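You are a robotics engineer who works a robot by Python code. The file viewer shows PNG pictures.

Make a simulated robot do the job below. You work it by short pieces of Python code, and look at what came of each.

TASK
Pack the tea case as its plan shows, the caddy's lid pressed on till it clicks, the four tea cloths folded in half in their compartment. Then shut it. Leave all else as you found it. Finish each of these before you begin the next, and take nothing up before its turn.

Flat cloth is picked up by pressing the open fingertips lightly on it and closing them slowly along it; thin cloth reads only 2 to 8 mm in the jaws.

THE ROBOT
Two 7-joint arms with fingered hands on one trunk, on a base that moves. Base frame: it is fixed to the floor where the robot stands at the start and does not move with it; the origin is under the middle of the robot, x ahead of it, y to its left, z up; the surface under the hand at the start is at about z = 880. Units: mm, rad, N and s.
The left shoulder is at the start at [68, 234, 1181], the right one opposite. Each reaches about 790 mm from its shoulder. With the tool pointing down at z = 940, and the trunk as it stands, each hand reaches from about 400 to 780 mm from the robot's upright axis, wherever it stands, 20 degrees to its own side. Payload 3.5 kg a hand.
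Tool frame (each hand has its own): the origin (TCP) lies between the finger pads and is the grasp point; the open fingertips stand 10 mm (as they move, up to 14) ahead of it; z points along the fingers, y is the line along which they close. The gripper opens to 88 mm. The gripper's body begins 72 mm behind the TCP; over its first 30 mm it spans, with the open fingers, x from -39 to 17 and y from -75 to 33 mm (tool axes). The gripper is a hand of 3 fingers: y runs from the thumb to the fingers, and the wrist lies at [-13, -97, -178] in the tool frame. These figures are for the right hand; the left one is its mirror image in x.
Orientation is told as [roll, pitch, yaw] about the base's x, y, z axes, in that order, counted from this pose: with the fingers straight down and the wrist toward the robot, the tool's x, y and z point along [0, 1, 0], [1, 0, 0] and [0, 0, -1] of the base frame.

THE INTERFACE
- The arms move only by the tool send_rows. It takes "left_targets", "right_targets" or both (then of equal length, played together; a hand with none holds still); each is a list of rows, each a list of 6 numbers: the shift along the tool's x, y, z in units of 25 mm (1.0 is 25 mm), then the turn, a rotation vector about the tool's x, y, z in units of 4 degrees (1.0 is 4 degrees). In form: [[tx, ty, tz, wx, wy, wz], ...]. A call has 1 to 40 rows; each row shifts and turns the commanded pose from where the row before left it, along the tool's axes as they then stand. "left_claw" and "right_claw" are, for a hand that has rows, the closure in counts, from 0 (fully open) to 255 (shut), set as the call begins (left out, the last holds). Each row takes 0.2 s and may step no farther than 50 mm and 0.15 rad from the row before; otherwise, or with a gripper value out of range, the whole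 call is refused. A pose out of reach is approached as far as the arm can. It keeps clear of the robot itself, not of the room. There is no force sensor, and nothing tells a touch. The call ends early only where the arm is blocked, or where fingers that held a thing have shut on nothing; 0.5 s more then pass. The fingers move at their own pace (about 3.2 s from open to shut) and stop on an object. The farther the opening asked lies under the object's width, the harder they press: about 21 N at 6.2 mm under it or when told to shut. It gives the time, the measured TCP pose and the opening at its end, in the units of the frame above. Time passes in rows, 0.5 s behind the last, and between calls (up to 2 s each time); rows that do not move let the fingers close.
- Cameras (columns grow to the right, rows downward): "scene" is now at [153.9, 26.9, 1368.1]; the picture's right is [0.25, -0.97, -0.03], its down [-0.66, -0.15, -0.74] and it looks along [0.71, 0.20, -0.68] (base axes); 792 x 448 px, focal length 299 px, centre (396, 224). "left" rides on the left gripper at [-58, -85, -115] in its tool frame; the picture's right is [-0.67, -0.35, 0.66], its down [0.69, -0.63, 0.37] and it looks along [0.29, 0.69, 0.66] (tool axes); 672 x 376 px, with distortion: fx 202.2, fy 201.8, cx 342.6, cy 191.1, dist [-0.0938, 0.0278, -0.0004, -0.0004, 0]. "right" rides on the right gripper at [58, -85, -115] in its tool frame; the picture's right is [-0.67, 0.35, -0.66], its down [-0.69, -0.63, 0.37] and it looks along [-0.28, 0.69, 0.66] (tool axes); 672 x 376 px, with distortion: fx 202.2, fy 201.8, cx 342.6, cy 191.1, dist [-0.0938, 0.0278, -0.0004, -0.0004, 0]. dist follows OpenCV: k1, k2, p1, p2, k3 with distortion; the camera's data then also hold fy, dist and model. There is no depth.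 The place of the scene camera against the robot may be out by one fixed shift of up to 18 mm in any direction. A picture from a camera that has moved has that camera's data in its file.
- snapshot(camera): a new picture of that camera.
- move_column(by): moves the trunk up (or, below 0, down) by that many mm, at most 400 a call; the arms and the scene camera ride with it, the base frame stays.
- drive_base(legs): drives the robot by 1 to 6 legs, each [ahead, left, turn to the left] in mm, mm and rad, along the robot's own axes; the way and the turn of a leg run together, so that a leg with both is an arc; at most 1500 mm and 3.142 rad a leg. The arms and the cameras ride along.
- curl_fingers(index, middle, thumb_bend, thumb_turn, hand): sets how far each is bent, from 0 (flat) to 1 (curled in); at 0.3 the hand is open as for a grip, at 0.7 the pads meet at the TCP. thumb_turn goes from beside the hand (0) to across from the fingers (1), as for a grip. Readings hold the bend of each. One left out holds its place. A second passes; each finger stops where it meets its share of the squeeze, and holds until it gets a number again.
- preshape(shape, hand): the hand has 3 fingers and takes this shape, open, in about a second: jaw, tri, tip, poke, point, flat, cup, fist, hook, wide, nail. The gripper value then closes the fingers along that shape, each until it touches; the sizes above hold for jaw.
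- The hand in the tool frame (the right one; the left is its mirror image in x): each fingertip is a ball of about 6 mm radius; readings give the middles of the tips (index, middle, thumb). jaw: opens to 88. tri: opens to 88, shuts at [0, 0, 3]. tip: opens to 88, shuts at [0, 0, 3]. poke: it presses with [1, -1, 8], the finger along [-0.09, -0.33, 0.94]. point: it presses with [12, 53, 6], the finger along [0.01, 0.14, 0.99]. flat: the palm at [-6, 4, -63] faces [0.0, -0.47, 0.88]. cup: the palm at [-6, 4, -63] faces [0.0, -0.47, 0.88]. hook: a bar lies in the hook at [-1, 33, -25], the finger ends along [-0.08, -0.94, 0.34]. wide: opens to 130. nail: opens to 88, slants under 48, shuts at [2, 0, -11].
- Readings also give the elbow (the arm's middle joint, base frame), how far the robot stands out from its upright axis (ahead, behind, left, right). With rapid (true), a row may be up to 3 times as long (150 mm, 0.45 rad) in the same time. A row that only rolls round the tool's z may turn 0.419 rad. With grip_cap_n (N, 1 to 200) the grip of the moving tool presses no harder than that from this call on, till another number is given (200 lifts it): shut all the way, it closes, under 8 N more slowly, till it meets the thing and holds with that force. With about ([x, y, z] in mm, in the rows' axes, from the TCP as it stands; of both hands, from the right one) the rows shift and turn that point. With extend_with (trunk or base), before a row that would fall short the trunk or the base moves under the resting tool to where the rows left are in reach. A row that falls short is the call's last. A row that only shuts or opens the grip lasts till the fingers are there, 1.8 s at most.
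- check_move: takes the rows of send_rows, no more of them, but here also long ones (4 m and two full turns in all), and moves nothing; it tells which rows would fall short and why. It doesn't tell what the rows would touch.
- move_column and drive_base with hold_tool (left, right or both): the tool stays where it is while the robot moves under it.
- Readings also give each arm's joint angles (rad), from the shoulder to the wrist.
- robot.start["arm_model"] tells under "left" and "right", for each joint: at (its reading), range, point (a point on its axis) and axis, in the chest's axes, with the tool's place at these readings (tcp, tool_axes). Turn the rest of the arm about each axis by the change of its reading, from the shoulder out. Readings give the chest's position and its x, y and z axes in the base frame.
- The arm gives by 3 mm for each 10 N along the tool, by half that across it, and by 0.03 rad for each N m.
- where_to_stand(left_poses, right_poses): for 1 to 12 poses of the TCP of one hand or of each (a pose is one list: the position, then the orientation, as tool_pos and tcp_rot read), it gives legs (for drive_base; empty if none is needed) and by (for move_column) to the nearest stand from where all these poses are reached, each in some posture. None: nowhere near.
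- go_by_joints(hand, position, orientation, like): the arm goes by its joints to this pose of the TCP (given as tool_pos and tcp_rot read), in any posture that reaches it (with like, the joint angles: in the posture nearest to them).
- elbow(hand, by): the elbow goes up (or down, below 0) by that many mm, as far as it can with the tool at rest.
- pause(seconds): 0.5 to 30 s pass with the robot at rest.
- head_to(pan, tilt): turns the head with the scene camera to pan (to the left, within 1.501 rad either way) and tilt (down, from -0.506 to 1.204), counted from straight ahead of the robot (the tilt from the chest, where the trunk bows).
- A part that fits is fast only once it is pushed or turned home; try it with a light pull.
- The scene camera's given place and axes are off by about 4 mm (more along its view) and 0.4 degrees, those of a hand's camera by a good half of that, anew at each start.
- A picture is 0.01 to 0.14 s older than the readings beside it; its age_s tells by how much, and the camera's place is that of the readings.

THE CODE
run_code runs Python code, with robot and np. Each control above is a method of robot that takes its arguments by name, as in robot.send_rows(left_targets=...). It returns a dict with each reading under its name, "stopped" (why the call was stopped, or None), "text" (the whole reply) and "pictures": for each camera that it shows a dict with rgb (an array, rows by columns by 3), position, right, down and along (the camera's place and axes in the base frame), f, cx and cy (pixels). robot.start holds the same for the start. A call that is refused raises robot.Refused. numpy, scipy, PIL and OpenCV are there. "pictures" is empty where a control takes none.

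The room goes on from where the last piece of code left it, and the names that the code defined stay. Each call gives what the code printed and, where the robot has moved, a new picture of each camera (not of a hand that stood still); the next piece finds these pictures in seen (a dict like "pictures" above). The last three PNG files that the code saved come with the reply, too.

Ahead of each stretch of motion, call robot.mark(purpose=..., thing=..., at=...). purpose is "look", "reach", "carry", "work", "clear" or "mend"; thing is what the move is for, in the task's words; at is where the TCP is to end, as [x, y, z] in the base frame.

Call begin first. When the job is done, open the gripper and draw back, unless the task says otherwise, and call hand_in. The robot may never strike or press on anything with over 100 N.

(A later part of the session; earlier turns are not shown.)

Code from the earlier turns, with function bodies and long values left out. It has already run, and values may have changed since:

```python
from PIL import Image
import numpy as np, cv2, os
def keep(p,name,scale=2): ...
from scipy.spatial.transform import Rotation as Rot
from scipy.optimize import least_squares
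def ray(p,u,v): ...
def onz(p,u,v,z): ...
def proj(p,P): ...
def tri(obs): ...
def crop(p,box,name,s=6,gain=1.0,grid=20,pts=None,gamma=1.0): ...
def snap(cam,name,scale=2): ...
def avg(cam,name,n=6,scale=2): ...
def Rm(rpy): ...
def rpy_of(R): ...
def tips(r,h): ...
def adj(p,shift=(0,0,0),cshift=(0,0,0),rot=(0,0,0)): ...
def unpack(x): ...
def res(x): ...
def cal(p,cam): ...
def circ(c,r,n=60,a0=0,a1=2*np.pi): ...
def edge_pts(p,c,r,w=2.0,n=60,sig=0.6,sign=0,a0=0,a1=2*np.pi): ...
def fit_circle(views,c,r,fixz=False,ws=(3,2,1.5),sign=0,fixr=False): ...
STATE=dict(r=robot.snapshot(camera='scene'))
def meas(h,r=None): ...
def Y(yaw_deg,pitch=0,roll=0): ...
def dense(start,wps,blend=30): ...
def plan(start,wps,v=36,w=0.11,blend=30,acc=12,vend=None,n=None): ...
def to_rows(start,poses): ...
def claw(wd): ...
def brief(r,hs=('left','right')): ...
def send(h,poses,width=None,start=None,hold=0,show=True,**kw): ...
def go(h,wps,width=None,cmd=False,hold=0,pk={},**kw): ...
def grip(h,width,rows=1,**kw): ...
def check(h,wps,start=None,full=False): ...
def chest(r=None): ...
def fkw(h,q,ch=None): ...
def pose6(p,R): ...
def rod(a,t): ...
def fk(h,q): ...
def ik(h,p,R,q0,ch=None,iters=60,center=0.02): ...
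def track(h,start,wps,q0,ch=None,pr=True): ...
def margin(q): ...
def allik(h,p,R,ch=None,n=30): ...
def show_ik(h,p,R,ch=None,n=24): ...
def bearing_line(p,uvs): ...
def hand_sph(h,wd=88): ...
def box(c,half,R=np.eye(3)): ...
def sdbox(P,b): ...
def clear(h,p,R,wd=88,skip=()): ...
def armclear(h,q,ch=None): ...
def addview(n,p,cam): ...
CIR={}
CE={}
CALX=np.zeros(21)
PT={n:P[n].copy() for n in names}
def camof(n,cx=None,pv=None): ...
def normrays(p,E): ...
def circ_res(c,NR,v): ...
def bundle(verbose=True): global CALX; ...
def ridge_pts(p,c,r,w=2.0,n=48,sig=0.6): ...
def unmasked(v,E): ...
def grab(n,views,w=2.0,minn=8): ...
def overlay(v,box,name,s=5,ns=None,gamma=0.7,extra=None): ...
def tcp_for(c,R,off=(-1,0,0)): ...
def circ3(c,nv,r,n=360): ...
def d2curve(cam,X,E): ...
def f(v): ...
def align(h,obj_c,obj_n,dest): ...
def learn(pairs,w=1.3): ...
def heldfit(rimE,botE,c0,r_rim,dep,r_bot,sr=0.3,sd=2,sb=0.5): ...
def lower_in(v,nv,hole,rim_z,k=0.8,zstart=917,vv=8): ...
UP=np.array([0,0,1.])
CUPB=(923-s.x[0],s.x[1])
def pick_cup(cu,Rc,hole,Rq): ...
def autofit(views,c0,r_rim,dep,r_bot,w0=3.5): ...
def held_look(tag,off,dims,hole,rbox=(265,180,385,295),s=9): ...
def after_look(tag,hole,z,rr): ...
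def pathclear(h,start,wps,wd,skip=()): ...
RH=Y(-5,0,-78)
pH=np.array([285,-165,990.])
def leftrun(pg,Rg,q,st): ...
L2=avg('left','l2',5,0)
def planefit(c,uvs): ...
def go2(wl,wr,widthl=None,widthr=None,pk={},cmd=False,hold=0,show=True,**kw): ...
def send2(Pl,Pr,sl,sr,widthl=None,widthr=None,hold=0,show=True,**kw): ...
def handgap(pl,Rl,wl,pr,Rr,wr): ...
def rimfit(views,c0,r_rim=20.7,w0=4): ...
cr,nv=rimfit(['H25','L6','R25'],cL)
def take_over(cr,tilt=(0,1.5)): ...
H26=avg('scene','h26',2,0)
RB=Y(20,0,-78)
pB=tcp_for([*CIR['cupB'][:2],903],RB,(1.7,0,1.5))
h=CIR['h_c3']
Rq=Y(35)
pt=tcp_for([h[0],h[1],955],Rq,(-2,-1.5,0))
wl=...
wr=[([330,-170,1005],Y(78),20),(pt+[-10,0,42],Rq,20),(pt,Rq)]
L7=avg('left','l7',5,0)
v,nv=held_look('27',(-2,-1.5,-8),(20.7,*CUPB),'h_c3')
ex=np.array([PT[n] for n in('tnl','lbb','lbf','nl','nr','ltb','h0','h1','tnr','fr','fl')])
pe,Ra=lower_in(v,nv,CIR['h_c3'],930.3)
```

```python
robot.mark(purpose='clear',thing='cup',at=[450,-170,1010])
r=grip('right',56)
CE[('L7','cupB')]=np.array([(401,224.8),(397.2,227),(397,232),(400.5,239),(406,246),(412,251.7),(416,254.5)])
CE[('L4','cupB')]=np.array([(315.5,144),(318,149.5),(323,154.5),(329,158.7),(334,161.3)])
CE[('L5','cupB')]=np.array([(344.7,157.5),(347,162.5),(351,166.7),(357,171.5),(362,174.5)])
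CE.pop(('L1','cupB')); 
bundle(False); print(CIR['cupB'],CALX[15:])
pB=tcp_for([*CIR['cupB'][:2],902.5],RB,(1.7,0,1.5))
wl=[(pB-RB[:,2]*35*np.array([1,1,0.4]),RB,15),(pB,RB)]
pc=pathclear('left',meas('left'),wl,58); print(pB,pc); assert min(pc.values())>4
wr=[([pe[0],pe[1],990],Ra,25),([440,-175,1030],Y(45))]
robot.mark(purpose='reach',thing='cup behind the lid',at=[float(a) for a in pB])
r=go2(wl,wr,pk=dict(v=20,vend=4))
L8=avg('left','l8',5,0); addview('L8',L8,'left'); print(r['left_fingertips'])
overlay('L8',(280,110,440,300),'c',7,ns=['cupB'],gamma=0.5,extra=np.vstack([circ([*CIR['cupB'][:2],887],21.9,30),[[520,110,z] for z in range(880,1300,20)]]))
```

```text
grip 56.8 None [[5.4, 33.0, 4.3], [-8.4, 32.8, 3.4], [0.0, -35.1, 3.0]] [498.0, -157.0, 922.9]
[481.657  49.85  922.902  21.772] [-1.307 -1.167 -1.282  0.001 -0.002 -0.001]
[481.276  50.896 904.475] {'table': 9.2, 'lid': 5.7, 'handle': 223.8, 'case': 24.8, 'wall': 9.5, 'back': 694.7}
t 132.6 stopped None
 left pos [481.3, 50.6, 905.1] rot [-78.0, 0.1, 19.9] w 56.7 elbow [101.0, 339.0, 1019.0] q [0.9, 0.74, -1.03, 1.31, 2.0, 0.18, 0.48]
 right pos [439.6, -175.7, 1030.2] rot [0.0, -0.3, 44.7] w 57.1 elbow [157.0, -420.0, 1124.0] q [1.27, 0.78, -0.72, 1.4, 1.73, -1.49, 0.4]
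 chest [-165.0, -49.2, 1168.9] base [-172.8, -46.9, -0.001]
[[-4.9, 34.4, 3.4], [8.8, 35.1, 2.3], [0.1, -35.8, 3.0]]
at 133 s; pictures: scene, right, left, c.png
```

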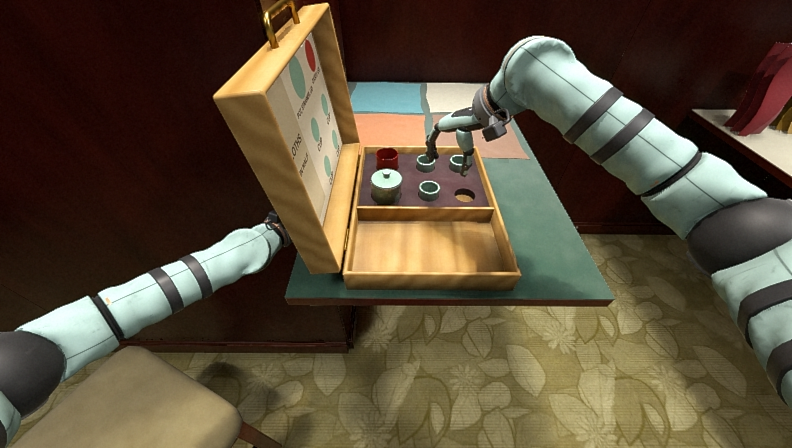

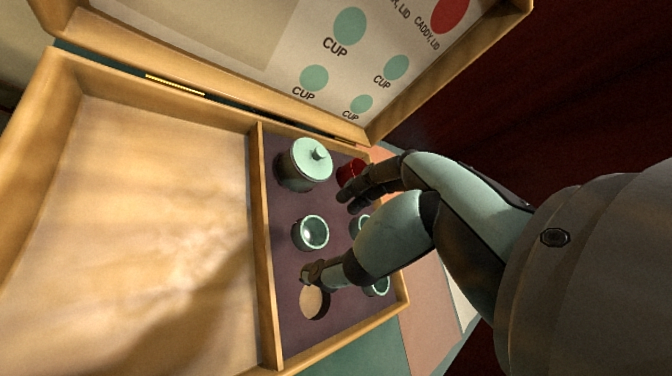

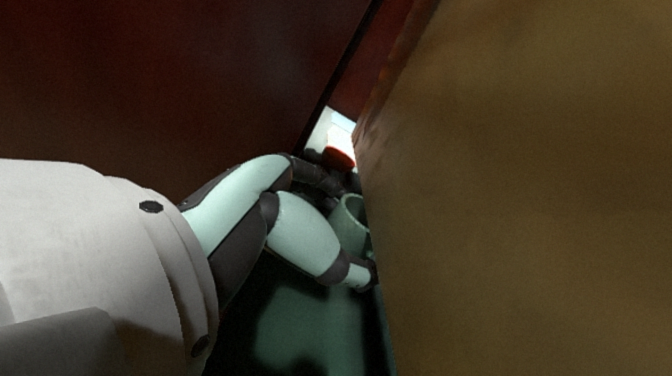

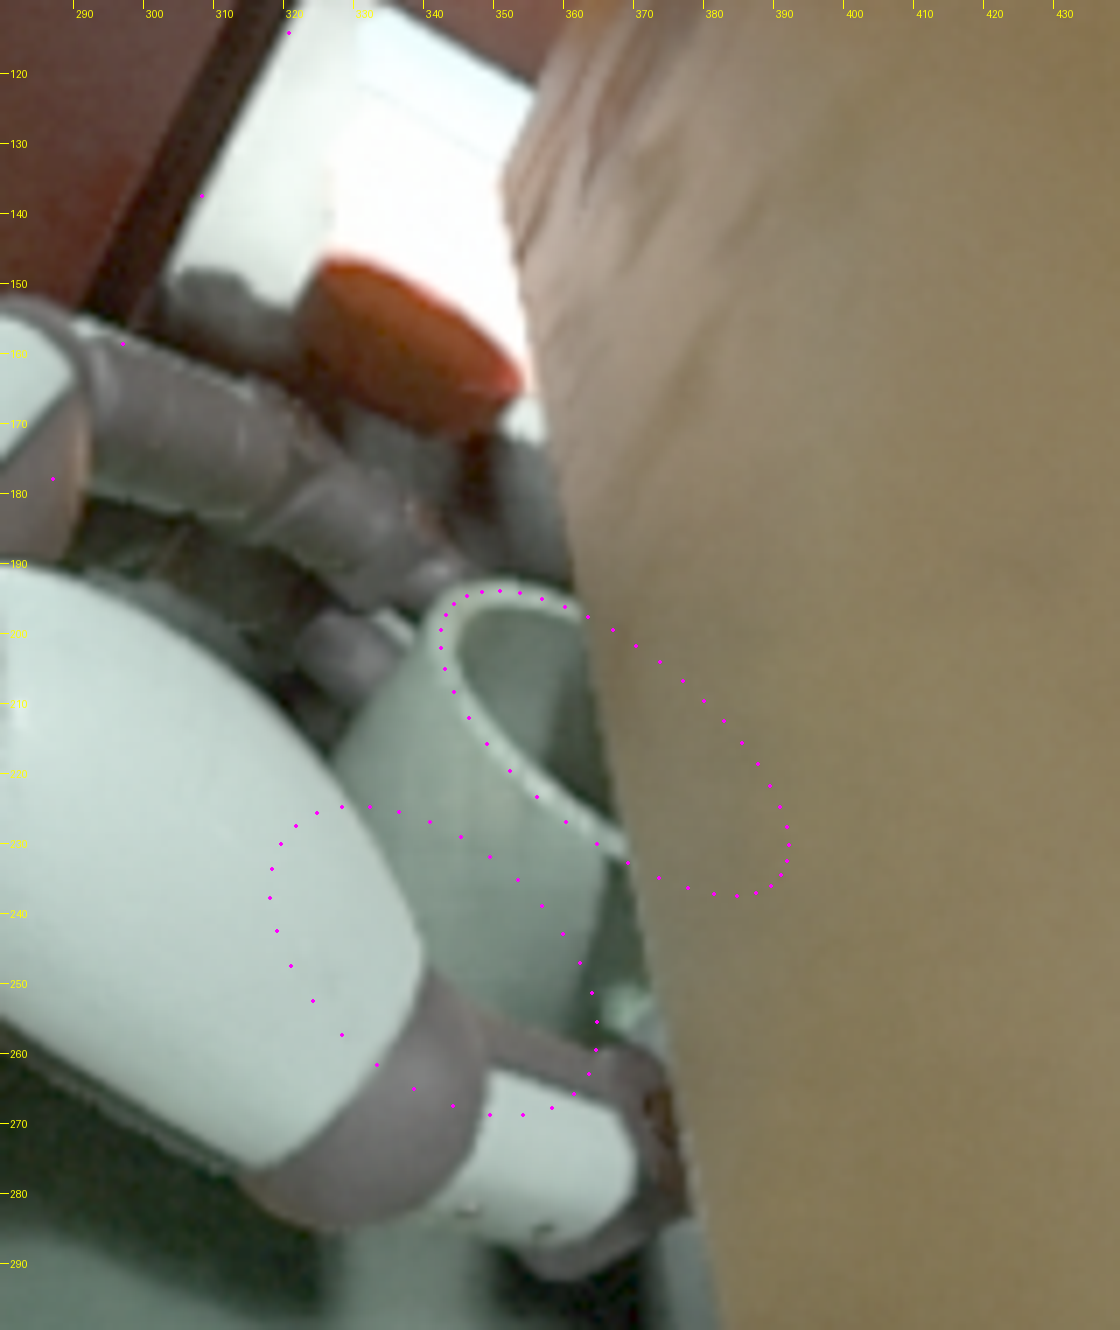

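```python
r=grip('left',0,grip_cap_n=9)
robot.mark(purpose='carry',thing='cup',at=[285,-165,990])
w1=[(pB+[-22,44,0.3],RB)]
pc=pathclear('left',meas('left'),w1,37); print(pc); assert min(pc.values())>3
r=go('left',w1,cmd=True,pk=dict(v=12,acc=5)); print(r['left_fingertips'])
assert r['left_width']>30
wl=[([425,122,925],Y(12,0,-78),15),([198,130,960],Y(-8,0,-78),40),([198,-60,990],Y(-10,0,-78),40),(pH,RH)]
wr=[([320,-185,1070],Y(75),30),(pH+[0,-3,68],Y(85))]
pc=pathclear('left',meas('left'),wl,37); print(pc); assert min(pc.values())>8
check('left',wl); check('right',wr)
r=go2(wl,wr,pk=dict(v=32,acc=8))
H29=avg('scene','h29',4,0); addview('H29',H29,'scene'); L9=avg('left','l9',4,0); addview('L9',L9,'left'); R29=avg('right','r29',4,0); addview('R29',R29,'right')
p_,R_=meas('left'); cL=p_+R_@np.array([1.7,0,1.5])+[0,0,19]
cr,nv=rimfit(['H29','L9','R29'],cL)
ex=np.vstack([circ3(cr,nv,20.7,30),circ3(cr-36*nv,nv,21.9,30)])
overlay('R29',(240,150,400,310),'c',6,ns=['h_c3'],extra=ex); overlay('H29',(390,160,520,280),'c2',7,ns=['h_c3'],extra=ex)
```

```text
grip 37.5 None [[-4.4, 24.2, 2.9], [8.5, 25.1, 2.8], [0.2, -24.7, 2.2]] [481.4, 50.5, 905.0]
{'table': 9.5, 'lid': 8.0, 'handle': 224.7, 'case': 34.8, 'wall': 16.4, 'back': 707.2}
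t 136.1 stopped None
 left pos [458.8, 95.1, 905.0] rot [-78.0, 0.1, 19.9] w 36.8 elbow [66.0, 370.0, 1008.0] q [0.75, 0.82, -0.88, 1.42, 1.9, 0.09, 0.55]
 chest [-165.0, -49.1, 1168.9] base [-172.8, -46.9, -0.001]
[[-6.2, 24.5, 2.8], [8.7, 23.8, 2.4], [-0.5, -26.0, 3.2]]
{'table': 13.2, 'lid': 24.6, 'handle': 238.8, 'case': 37.4, 'wall': 33.2, 'back': 734.1}
every row is in reach
left fingertips at the last pose, as now bent (base frame): [[310.0, -173.0, 994.0], [310.0, -170.0, 980.0], [260.0, -168.0, 989.0]]
every row is in reach
right fingertips at the last pose, as now bent (base frame): [[282.0, -135.0, 1054.0], [297.0, -136.0, 1054.0], [282.0, -203.0, 1055.0]]
t 141.7 stopped None
 left pos [286.5, -166.3, 988.8] rot [-77.8, 0.0, -4.9] w 36.5 elbow [38.0, 229.0, 910.0] q [0.58, 0.25, -0.64, 1.88, 0.78, -0.74, 1.58]
 right pos [285.3, -167.9, 1058.2] rot [-0.1, -0.1, 85.2] w 57.1 elbow [123.0, -473.0, 1124.0] q [1.16, 0.96, -0.62, 1.84, 2.26, -1.68, 0.08]
 chest [-165.4, -50.1, 1168.2] base [-172.8, -46.9, -0.001]
rim [ 286.1 -166.3 1006.4] tilt [-0.2  2.5] {'H29': (36, np.float64(0.23)), 'L9': (42, np.float64(0.17)), 'R29': (17, np.float64(0.82))}
at 142 s; pictures: scene, right, left, c.png, c2.png
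```

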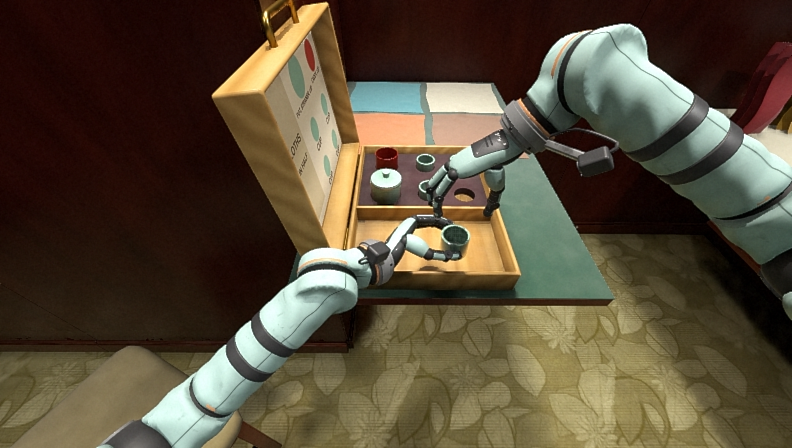

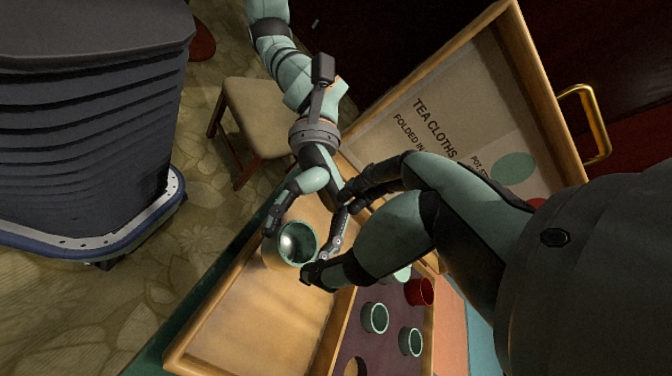

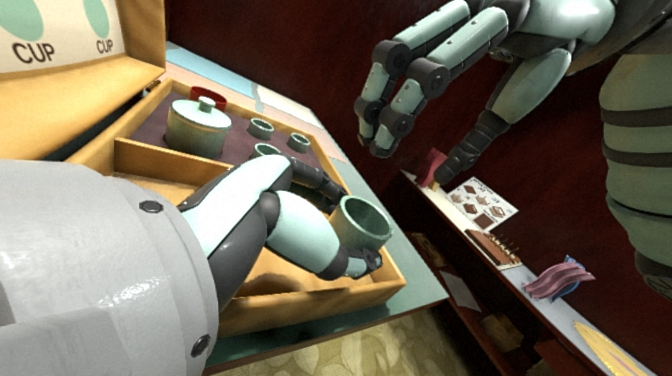

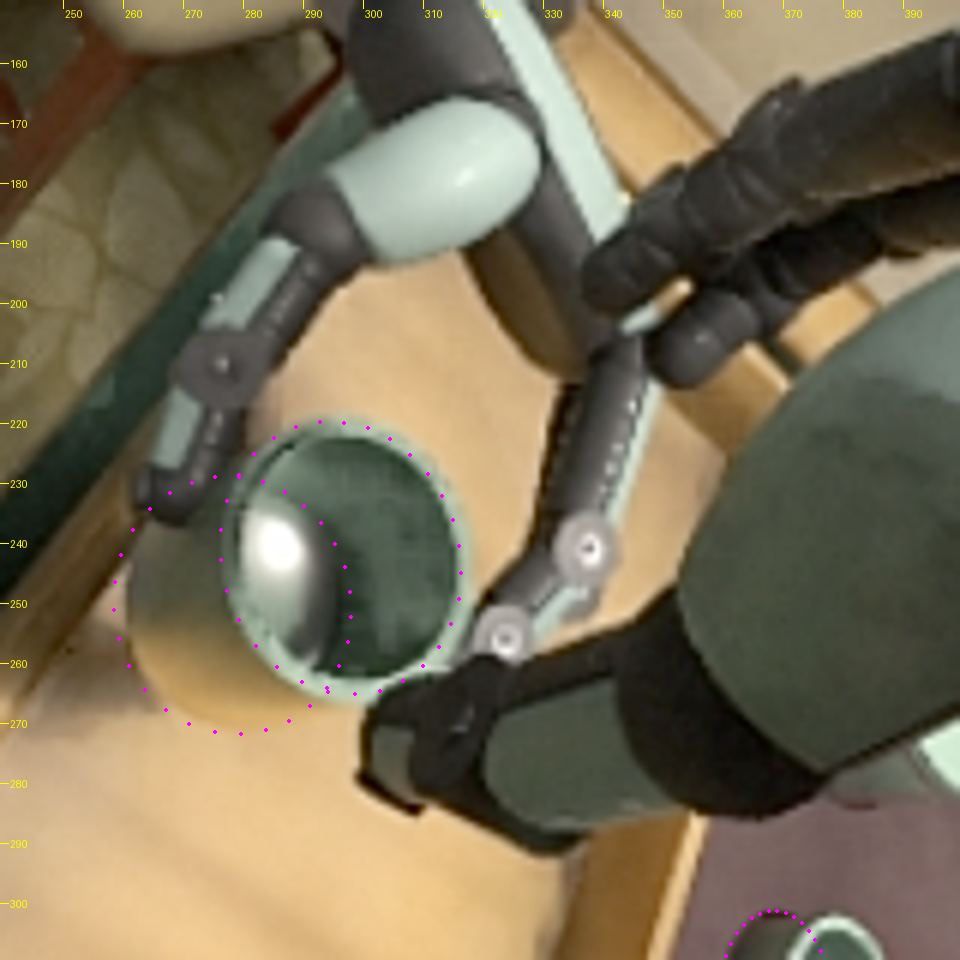

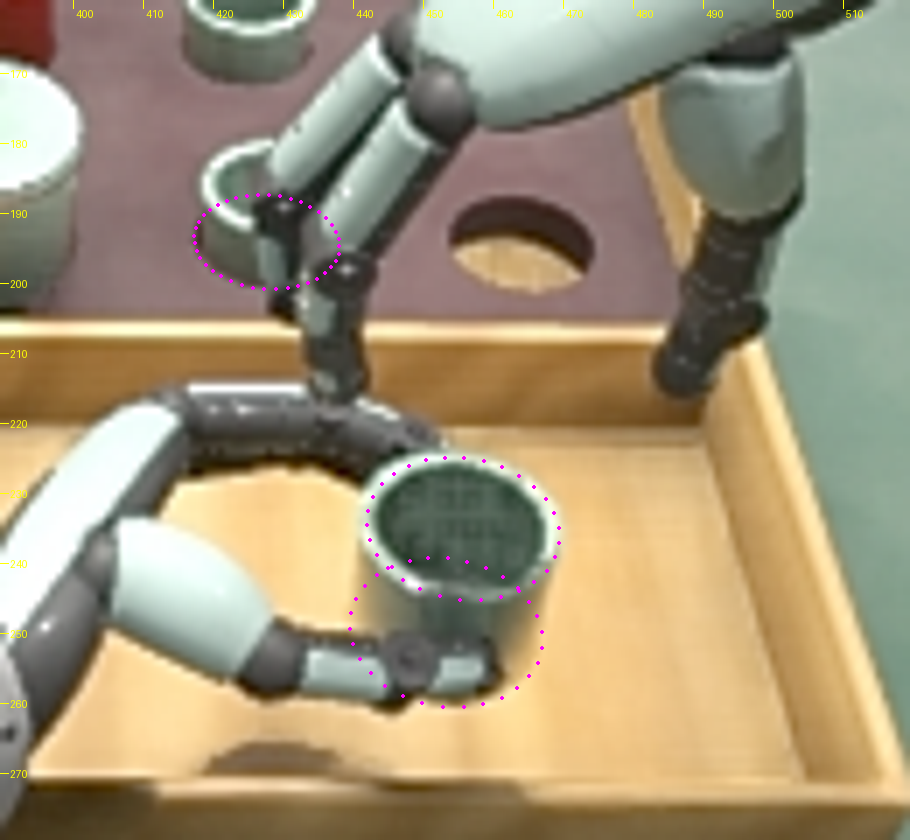

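```python
take_over(cr+[0.3,0.3,0],(0,1.0))
assert 32<STATE['r']['right_width']<40
robot.mark(purpose='clear',thing='cup (hand-over)',at=[270,-100,1000])
r=grip('left',60)
r=go('left',[(pH+[5,48,3],RH,15),([262,-95,1010],Y(-3,0,-75))],pk=dict(v=22),show=False)
h=CIR['h_c4']; Rq=Y(32); pt=tcp_for([h[0],h[1],955],Rq,(-1.5,-1.5,0))
robot.mark(purpose='carry',thing='cup',at=[493,-239,922])
r=go('right',[(pt+[-12,4,42],Rq,25),(pt,Rq)],pk=dict(acc=9))
v,nv=held_look('30',(-1.5,-1.5,-8),(20.7,*CUPB),'h_c4')
```

```text
gap 2.2540064500822883
t 143.2 stopped None
 right pos [284.2, -165.6, 997.9] rot [0.1, 1.0, 85.1] w 55.9 elbow [114.0, -471.0, 1089.0] q [1.05, 0.92, -0.65, 1.86, 2.11, -1.62, 0.01]
 chest [-165.5, -50.3, 1168.2] base [-172.8, -46.9, -0.001]
[ 284.745 -164.961  998.118]
grip 37.2 None [[4.7, 23.3, 3.1], [-8.9, 24.1, 3.0], [0.0, -26.5, 2.0]] [284.3, -165.4, 997.8]
[286.5, -166.5, 989.0] 36.5
grip 59.6 None [[-5.2, 36.5, 3.2], [9.0, 35.5, 3.1], [0.0, -37.1, 3.0]] [286.4, -166.4, 988.8]
t 150.9 stopped None
 right pos [493.0, -239.1, 954.3] rot [0.0, 0.1, 32.1] w 35.8 elbow [153.0, -413.0, 1093.0] q [1.19, 0.72, -0.7, 1.14, 1.54, -1.32, 0.3]
 chest [-165.1, -49.8, 1168.4] base [-172.8, -46.9, -0.001]
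[ 493.77 -240.81  962.42    0.02    0.01   20.5    36.71   21.83] rms 0.97 tilt [1.  0.5] bottom [ 493.1 -241.2  925.7] tool [-1.9 -0.3 -8.1]
hole [ 492.8 -240.2  908.3   23.3] {'R30': 22, 'H30': 29} {'R30': 13, 'H30': 16}
at 151 s; pictures: scene, right, left, c.png, c2.png
```

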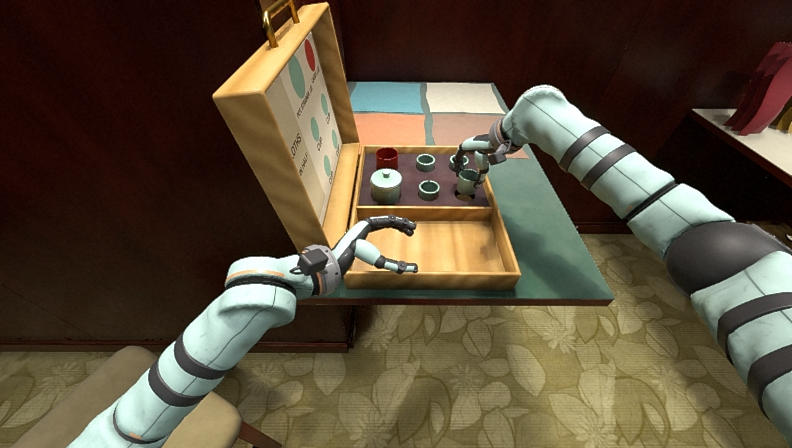

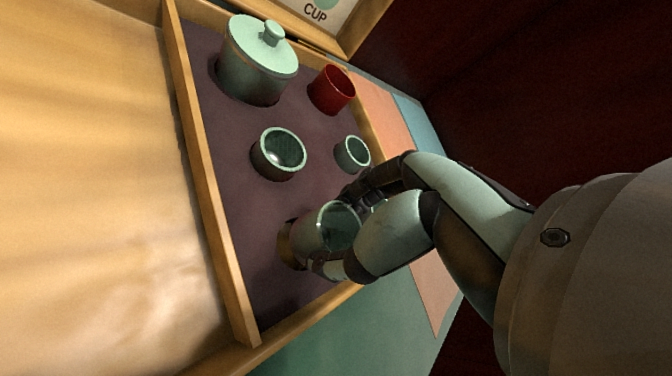

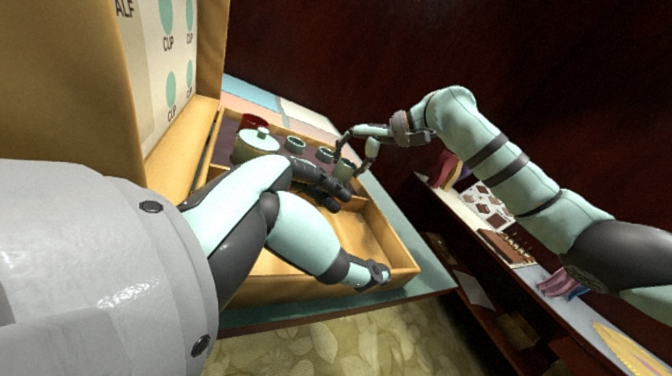

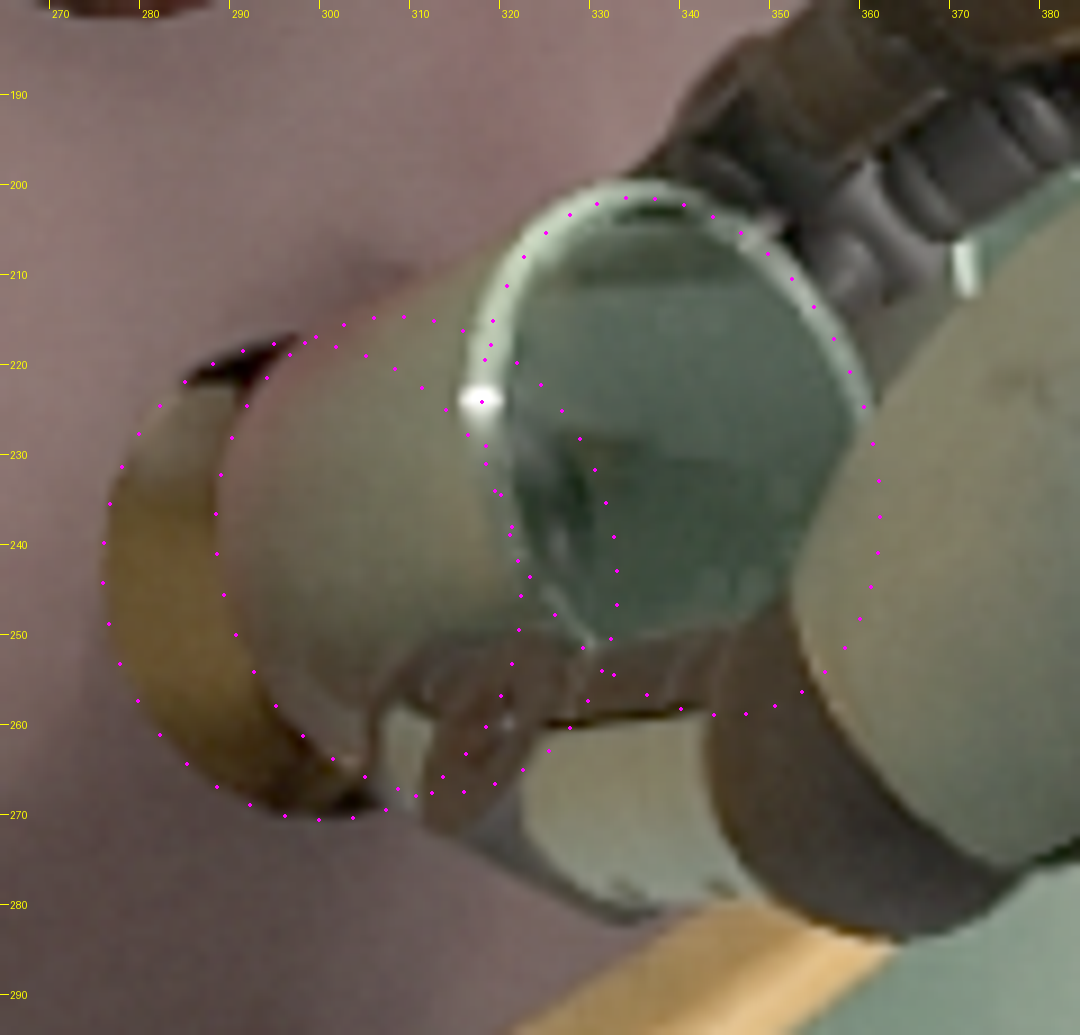

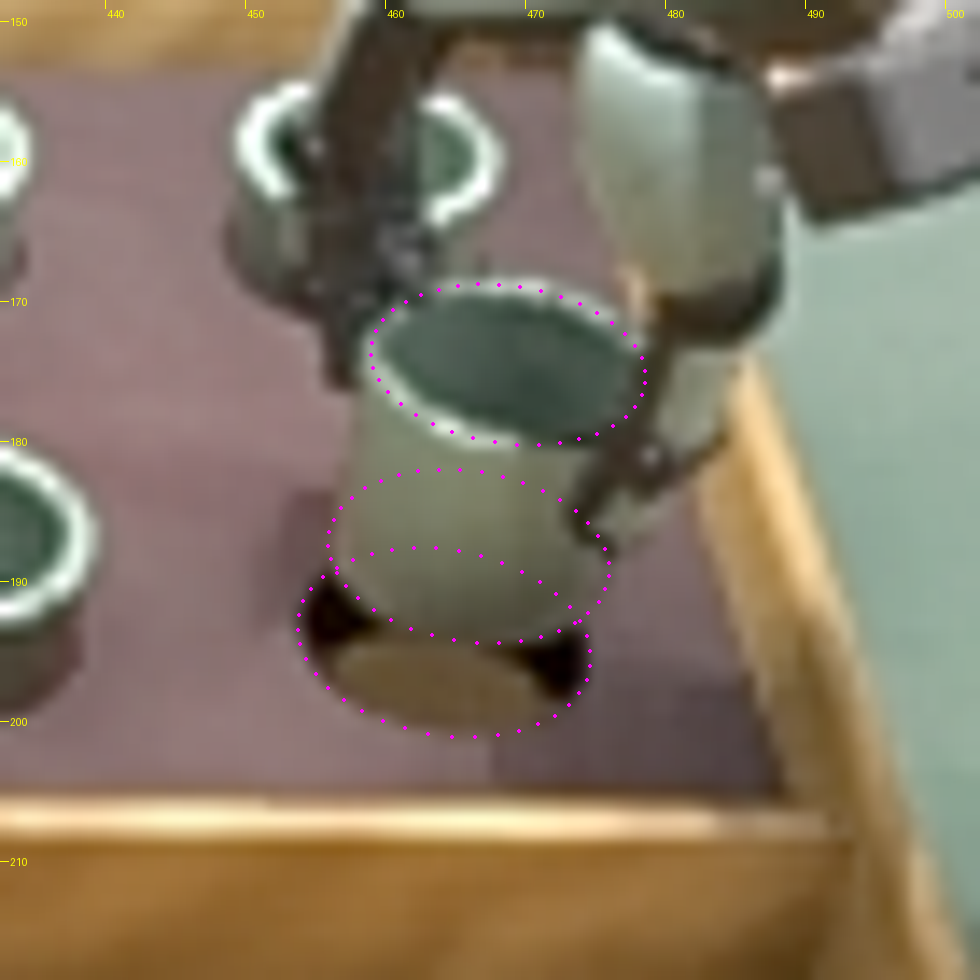

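```python
pe,Ra=lower_in(v,nv,CIR['h_c4'],930.3)
assert abs(meas('right')[0][2]-pe[2])<1.5
robot.mark(purpose='clear',thing='cup',at=[330,-290,1080])
r=grip('right',58)
r=go('right',[([pe[0],pe[1],1000],Ra,35),([330,-290,1080],Y(25))])
H31=avg('scene','h31',4,0); addview('H31',H31,'scene')
crop(H31,(330,60,550,230),'c',s=6,grid=10)
crop(L8,(305,130,370,190),'c2',s=16,grid=10,gamma=0.7)
crop(L2,(375,105,420,150),'c3',s=18,grid=10,gamma=0.5)
```

```text
t 152.4 stopped None
 right pos [491.9, -238.4, 922.7] rot [-0.2, -0.7, 32.1] w 35.8 elbow [147.0, -412.0, 1076.0] q [1.13, 0.7, -0.7, 1.14, 1.48, -1.23, 0.26]
 chest [-165.2, -49.8, 1168.4] base [-172.8, -46.9, -0.001]
target [ 492.3 -238.4  922.2] [[4.6, 21.9, 2.8], [-9.1, 22.5, 2.8], [0.1, -26.7, 2.2]]
grip 56.8 None [[5.8, 34.2, 2.9], [-8.7, 35.0, 3.5], [-0.2, -35.9, 2.3]] [492.2, -237.8, 922.9]
t 156.3 stopped None
 right pos [329.5, -290.6, 1079.4] rot [-0.1, -0.1, 24.9] w 57.1 elbow [57.0, -539.0, 1165.0] q [1.07, 1.3, -0.56, 1.99, 1.82, -1.57, 0.94]
 chest [-165.7, -50.3, 1168.0] base [-172.8, -46.9, -0.001]
at 156 s; pictures: scene, right, c.png, c2.png, c3.png
```

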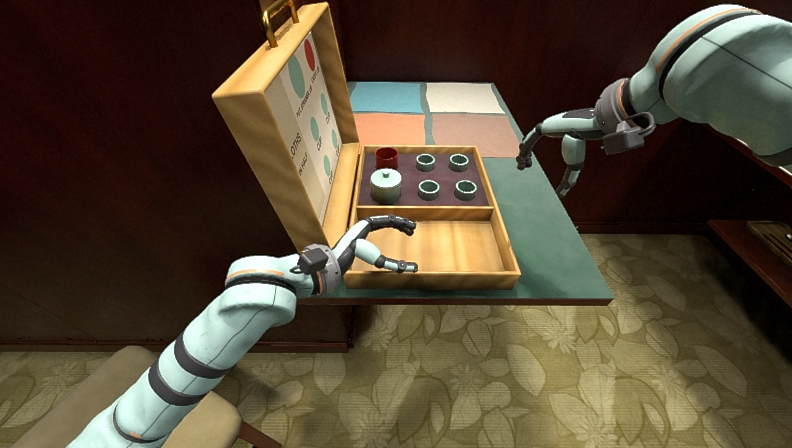

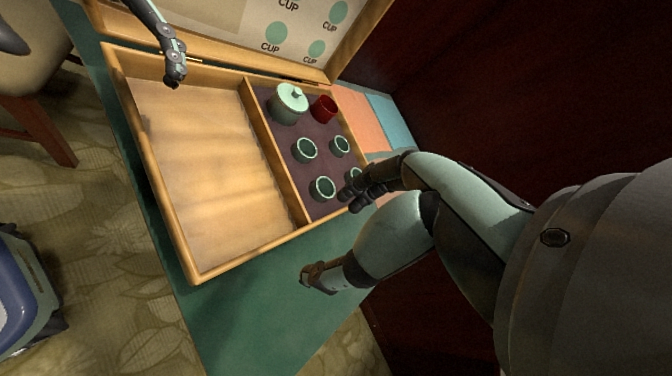

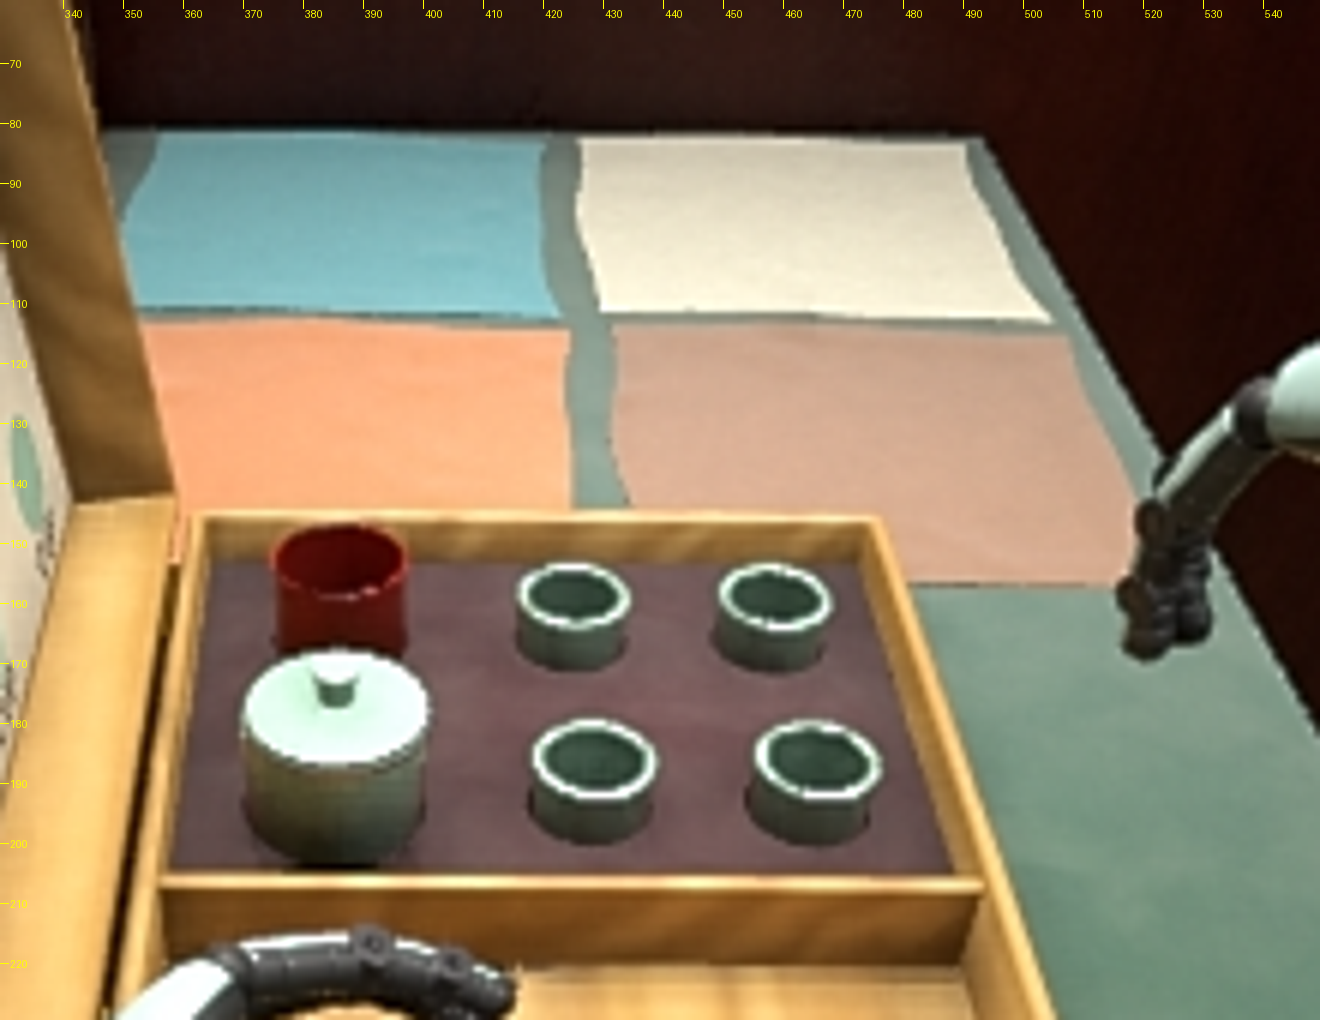

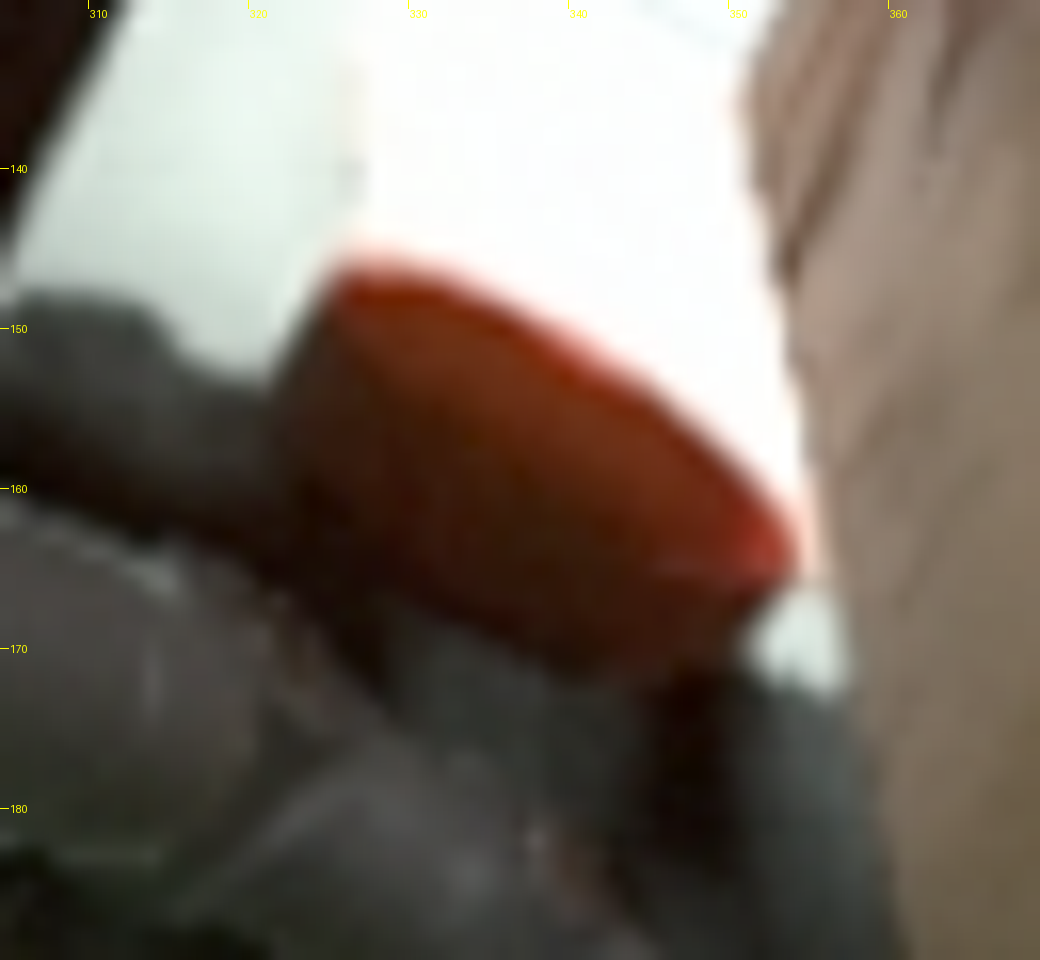

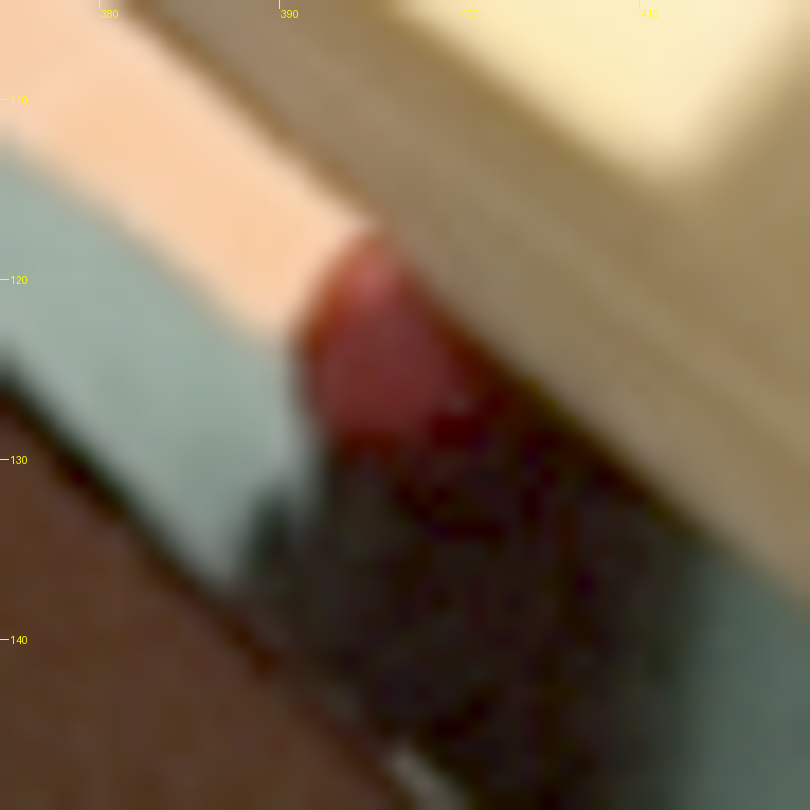

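```python
topE={'L8':[(325,146.5),(328,145.3),(333,147),(340,151),(347,156.5),(352,161.5),(354,164.5),(352,166),(346,165)],'L4':[(281.5,109),(284,108),(290,110),(297,113.7),(304,118.7),(308,122.5),(307.5,124.5),(303,125),(294,120.5),(286,115)],'L2':[(395,117.3),(392.3,120.5),(391,124.5),(392,128),(395,129.5)],'R20':[(300.5,59),(303,63),(305.3,68)]}
botE={'L8':[(321.5,155),(323,160),(329,166),(337,170.5),(344,172),(349,171.3)]}
def f(u):
    o=[d2curve(camof(k),circ3(u[:3],UP,u[3]),E) for k,E in topE.items()]+[0.5*d2curve(camof(k),circ3(np.r_[u[:2],880],UP,u[3]),E) for k,E in botE.items()]
    return np.concatenate(o)
s=least_squares(f,[660,45,896,29],loss='soft_l1',f_scale=0.5); print(s.x,s.fun.round(1)); CL=s.x
c24=camof('H31')
print('floor/back wall',[onz(c24,*uv,0).round() for uv in[(590,234),(700,236)]],'desk',[onz(c24,*uv,790).round() for uv in[(692,110),(792,150)]])
print('table far edge',[onz(c24,*uv,879.5).round() for uv in[(348,80.7),(493,82)]])
print('wall side',[onz(camof('L2'),*uv,879.5).round() for uv in[(336.5,84),(345,74.5)]], [onz(camof('R20'),*uv,879.5).round() for uv in[(333,67),(349,74)]])
# base outline from right camera pictures
for vn,uvs in(('R2',[(20,165),(100,205),(170,222),(200,212),(222,170),(222,155),(172,232),(186,236)]),):
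    print([onz(camof(vn),*uv,z).round() for uv,z in zip(uvs,[280]*6+[200,0])])
print(robot.where_to_stand(right_poses=[pose6([662,45,892],Y(110,0,0))])['text'])
```

```text
[663.747  47.18  894.166  26.291] [-0.2 -0.8 -0.4  0.1  0.5  0.3 -0.5  0.1  0.1  0.3 -0.4 -0.2  0.1  0.4  0.1 -0.1 -1.  -0.3  0.2  0.5  0.7  0.9  0.3 -0.6 -1.  -0.5  0.1  0.6  0.3
  0.1  0.3  0.7 -0.1]
floor/back wall [array([ 1138., -1308.,     0.]), array([ 1091., -1969.,     0.])] desk [array([ 1113., -1342.,   790.]), array([  808., -1465.,   790.])]
table far edge [array([1234.,   65.,  880.]), array([1200., -512.,  880.])]
wall side [array([1230.,   65.,  880.]), array([1224.,    4.,  880.])] [array([784.,  97., 880.]), array([828.,  95., 880.])]
[array([-186., -161.,  280.]), array([ -26., -212.,  280.]), array([ 151., -200.,  280.]), array([ 219., -132.,  280.]), array([219.,  73., 280.]), array([190., 142., 280.]), array([ 166., -213.,  200.]), array([ 213., -168.,    0.])]
legs: [[225.0, 75.0, 0.0], [0.0, 0.0, 0.524]]
by: -100.0
at 156 s; pictures: scene
```

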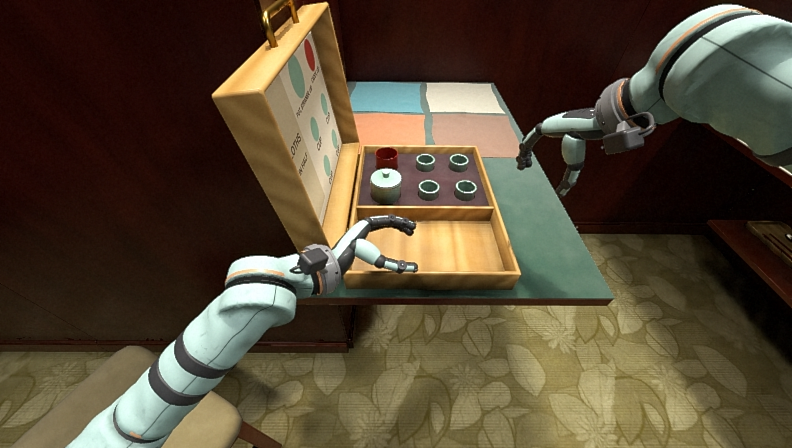

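```python
TH=np.radians(-3.25); RR=Rot.from_euler('z',TH).as_matrix()
def W(u,v,z): return RR@np.array([u,v,z],float)
def UV(p): return RR.T@np.array(p,float)
def topview(c,name,z=881,ur=(220,1260),vr=(-480,160),s=1.4,gamma=1.0,grid=50,pts=None,save=True):
    from PIL import ImageDraw
    us=np.arange(ur[0],ur[1],1/s); vs=np.arange(vr[1],vr[0],-1/s); U,V_=np.meshgrid(us,vs)
    P_=np.stack([U.ravel(),V_.ravel(),np.full(U.size,z)],1)@RR.T; q=proj(c,P_).astype(np.float32)
    q[((P_-c['position'])@c['along'])<20]=-10
    im=cv2.remap(c['rgb'],q[:,0].reshape(U.shape),q[:,1].reshape(U.shape),cv2.INTER_CUBIC)
    if not save: return im
    I=Image.fromarray(((im/255.)**gamma*255).astype(np.uint8)); d=ImageDraw.Draw(I)
    for u in range(int(np.ceil(ur[0]/grid))*grid,ur[1],grid):
        d.text(((u-ur[0])*s+2,2),str(u),fill=(255,255,0))
        for v in range(int(np.ceil(vr[0]/grid))*grid,vr[1],grid):
            X,Y_=(u-ur[0])*s,(vr[1]-v)*s; d.line([X-3,Y_,X+3,Y_],fill=(0,0,255)); d.line([X,Y_-3,X,Y_+3],fill=(0,0,255))
    for v in range(int(np.ceil(vr[0]/grid))*grid,vr[1],grid): d.text((2,(vr[1]-v)*s-5),str(v),fill=(255,255,0))
    if pts is not None:
        for a in pts:
            X,Y_=(a[0]-ur[0])*s,(vr[1]-a[1])*s; d.ellipse([X-2,Y_-2,X+2,Y_+2],fill=(255,0,255))
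    I.save(name+'.png'); return im
topview(camof('H14'),'c'); topview(camof('H31'),'c2',z=929.5)
for n in('nl','nr','fl','fr','dl','dr','tnl','tnr','tfr','lbb','ltff','hn','hf','h0'): print(n,UV(PT[n]).round(1))
print('caddy lid',UV(CL[:3]),'caddy',UV(CIR['h_cad'][:3]),'wall',UV([520,110,0]),UV([1230,65,0]),'desk',UV([1113,-1342,790]),UV([113,-1365,790]))
```

```text
nl [276.7  30.8 929.1]
nr [ 276.6 -267.2  929.2]
fl [671.3  30.3 929.1]
fr [ 673.2 -265.1  929.2]
dl [442.5  22.7 925.8]
dr [ 442.  -257.4  928.4]
tnl [261.2 135.6 878.9]
tnr [ 262.3 -442.5  879.3]
tfr [1223.2 -442.7  879.2]
lbb [275.5  82.9 931.3]
ltff [ 671.1   71.9 1230.5]
hn [ 414.1   97.4 1228. ]
hf [ 536.4   98.3 1227.8]
h0 [375.6  32.8 934.3]
caddy lid [660.005  84.734 894.166] caddy [610.063 -34.821 908.317] wall [512.927 139.303   0.   ] [1224.337  134.628    0.   ] desk [ 1187.292 -1276.743   790.   ] [  190.204 -1356.398   790.   ]
at 156 s; pictures: c.png, c2.png
```

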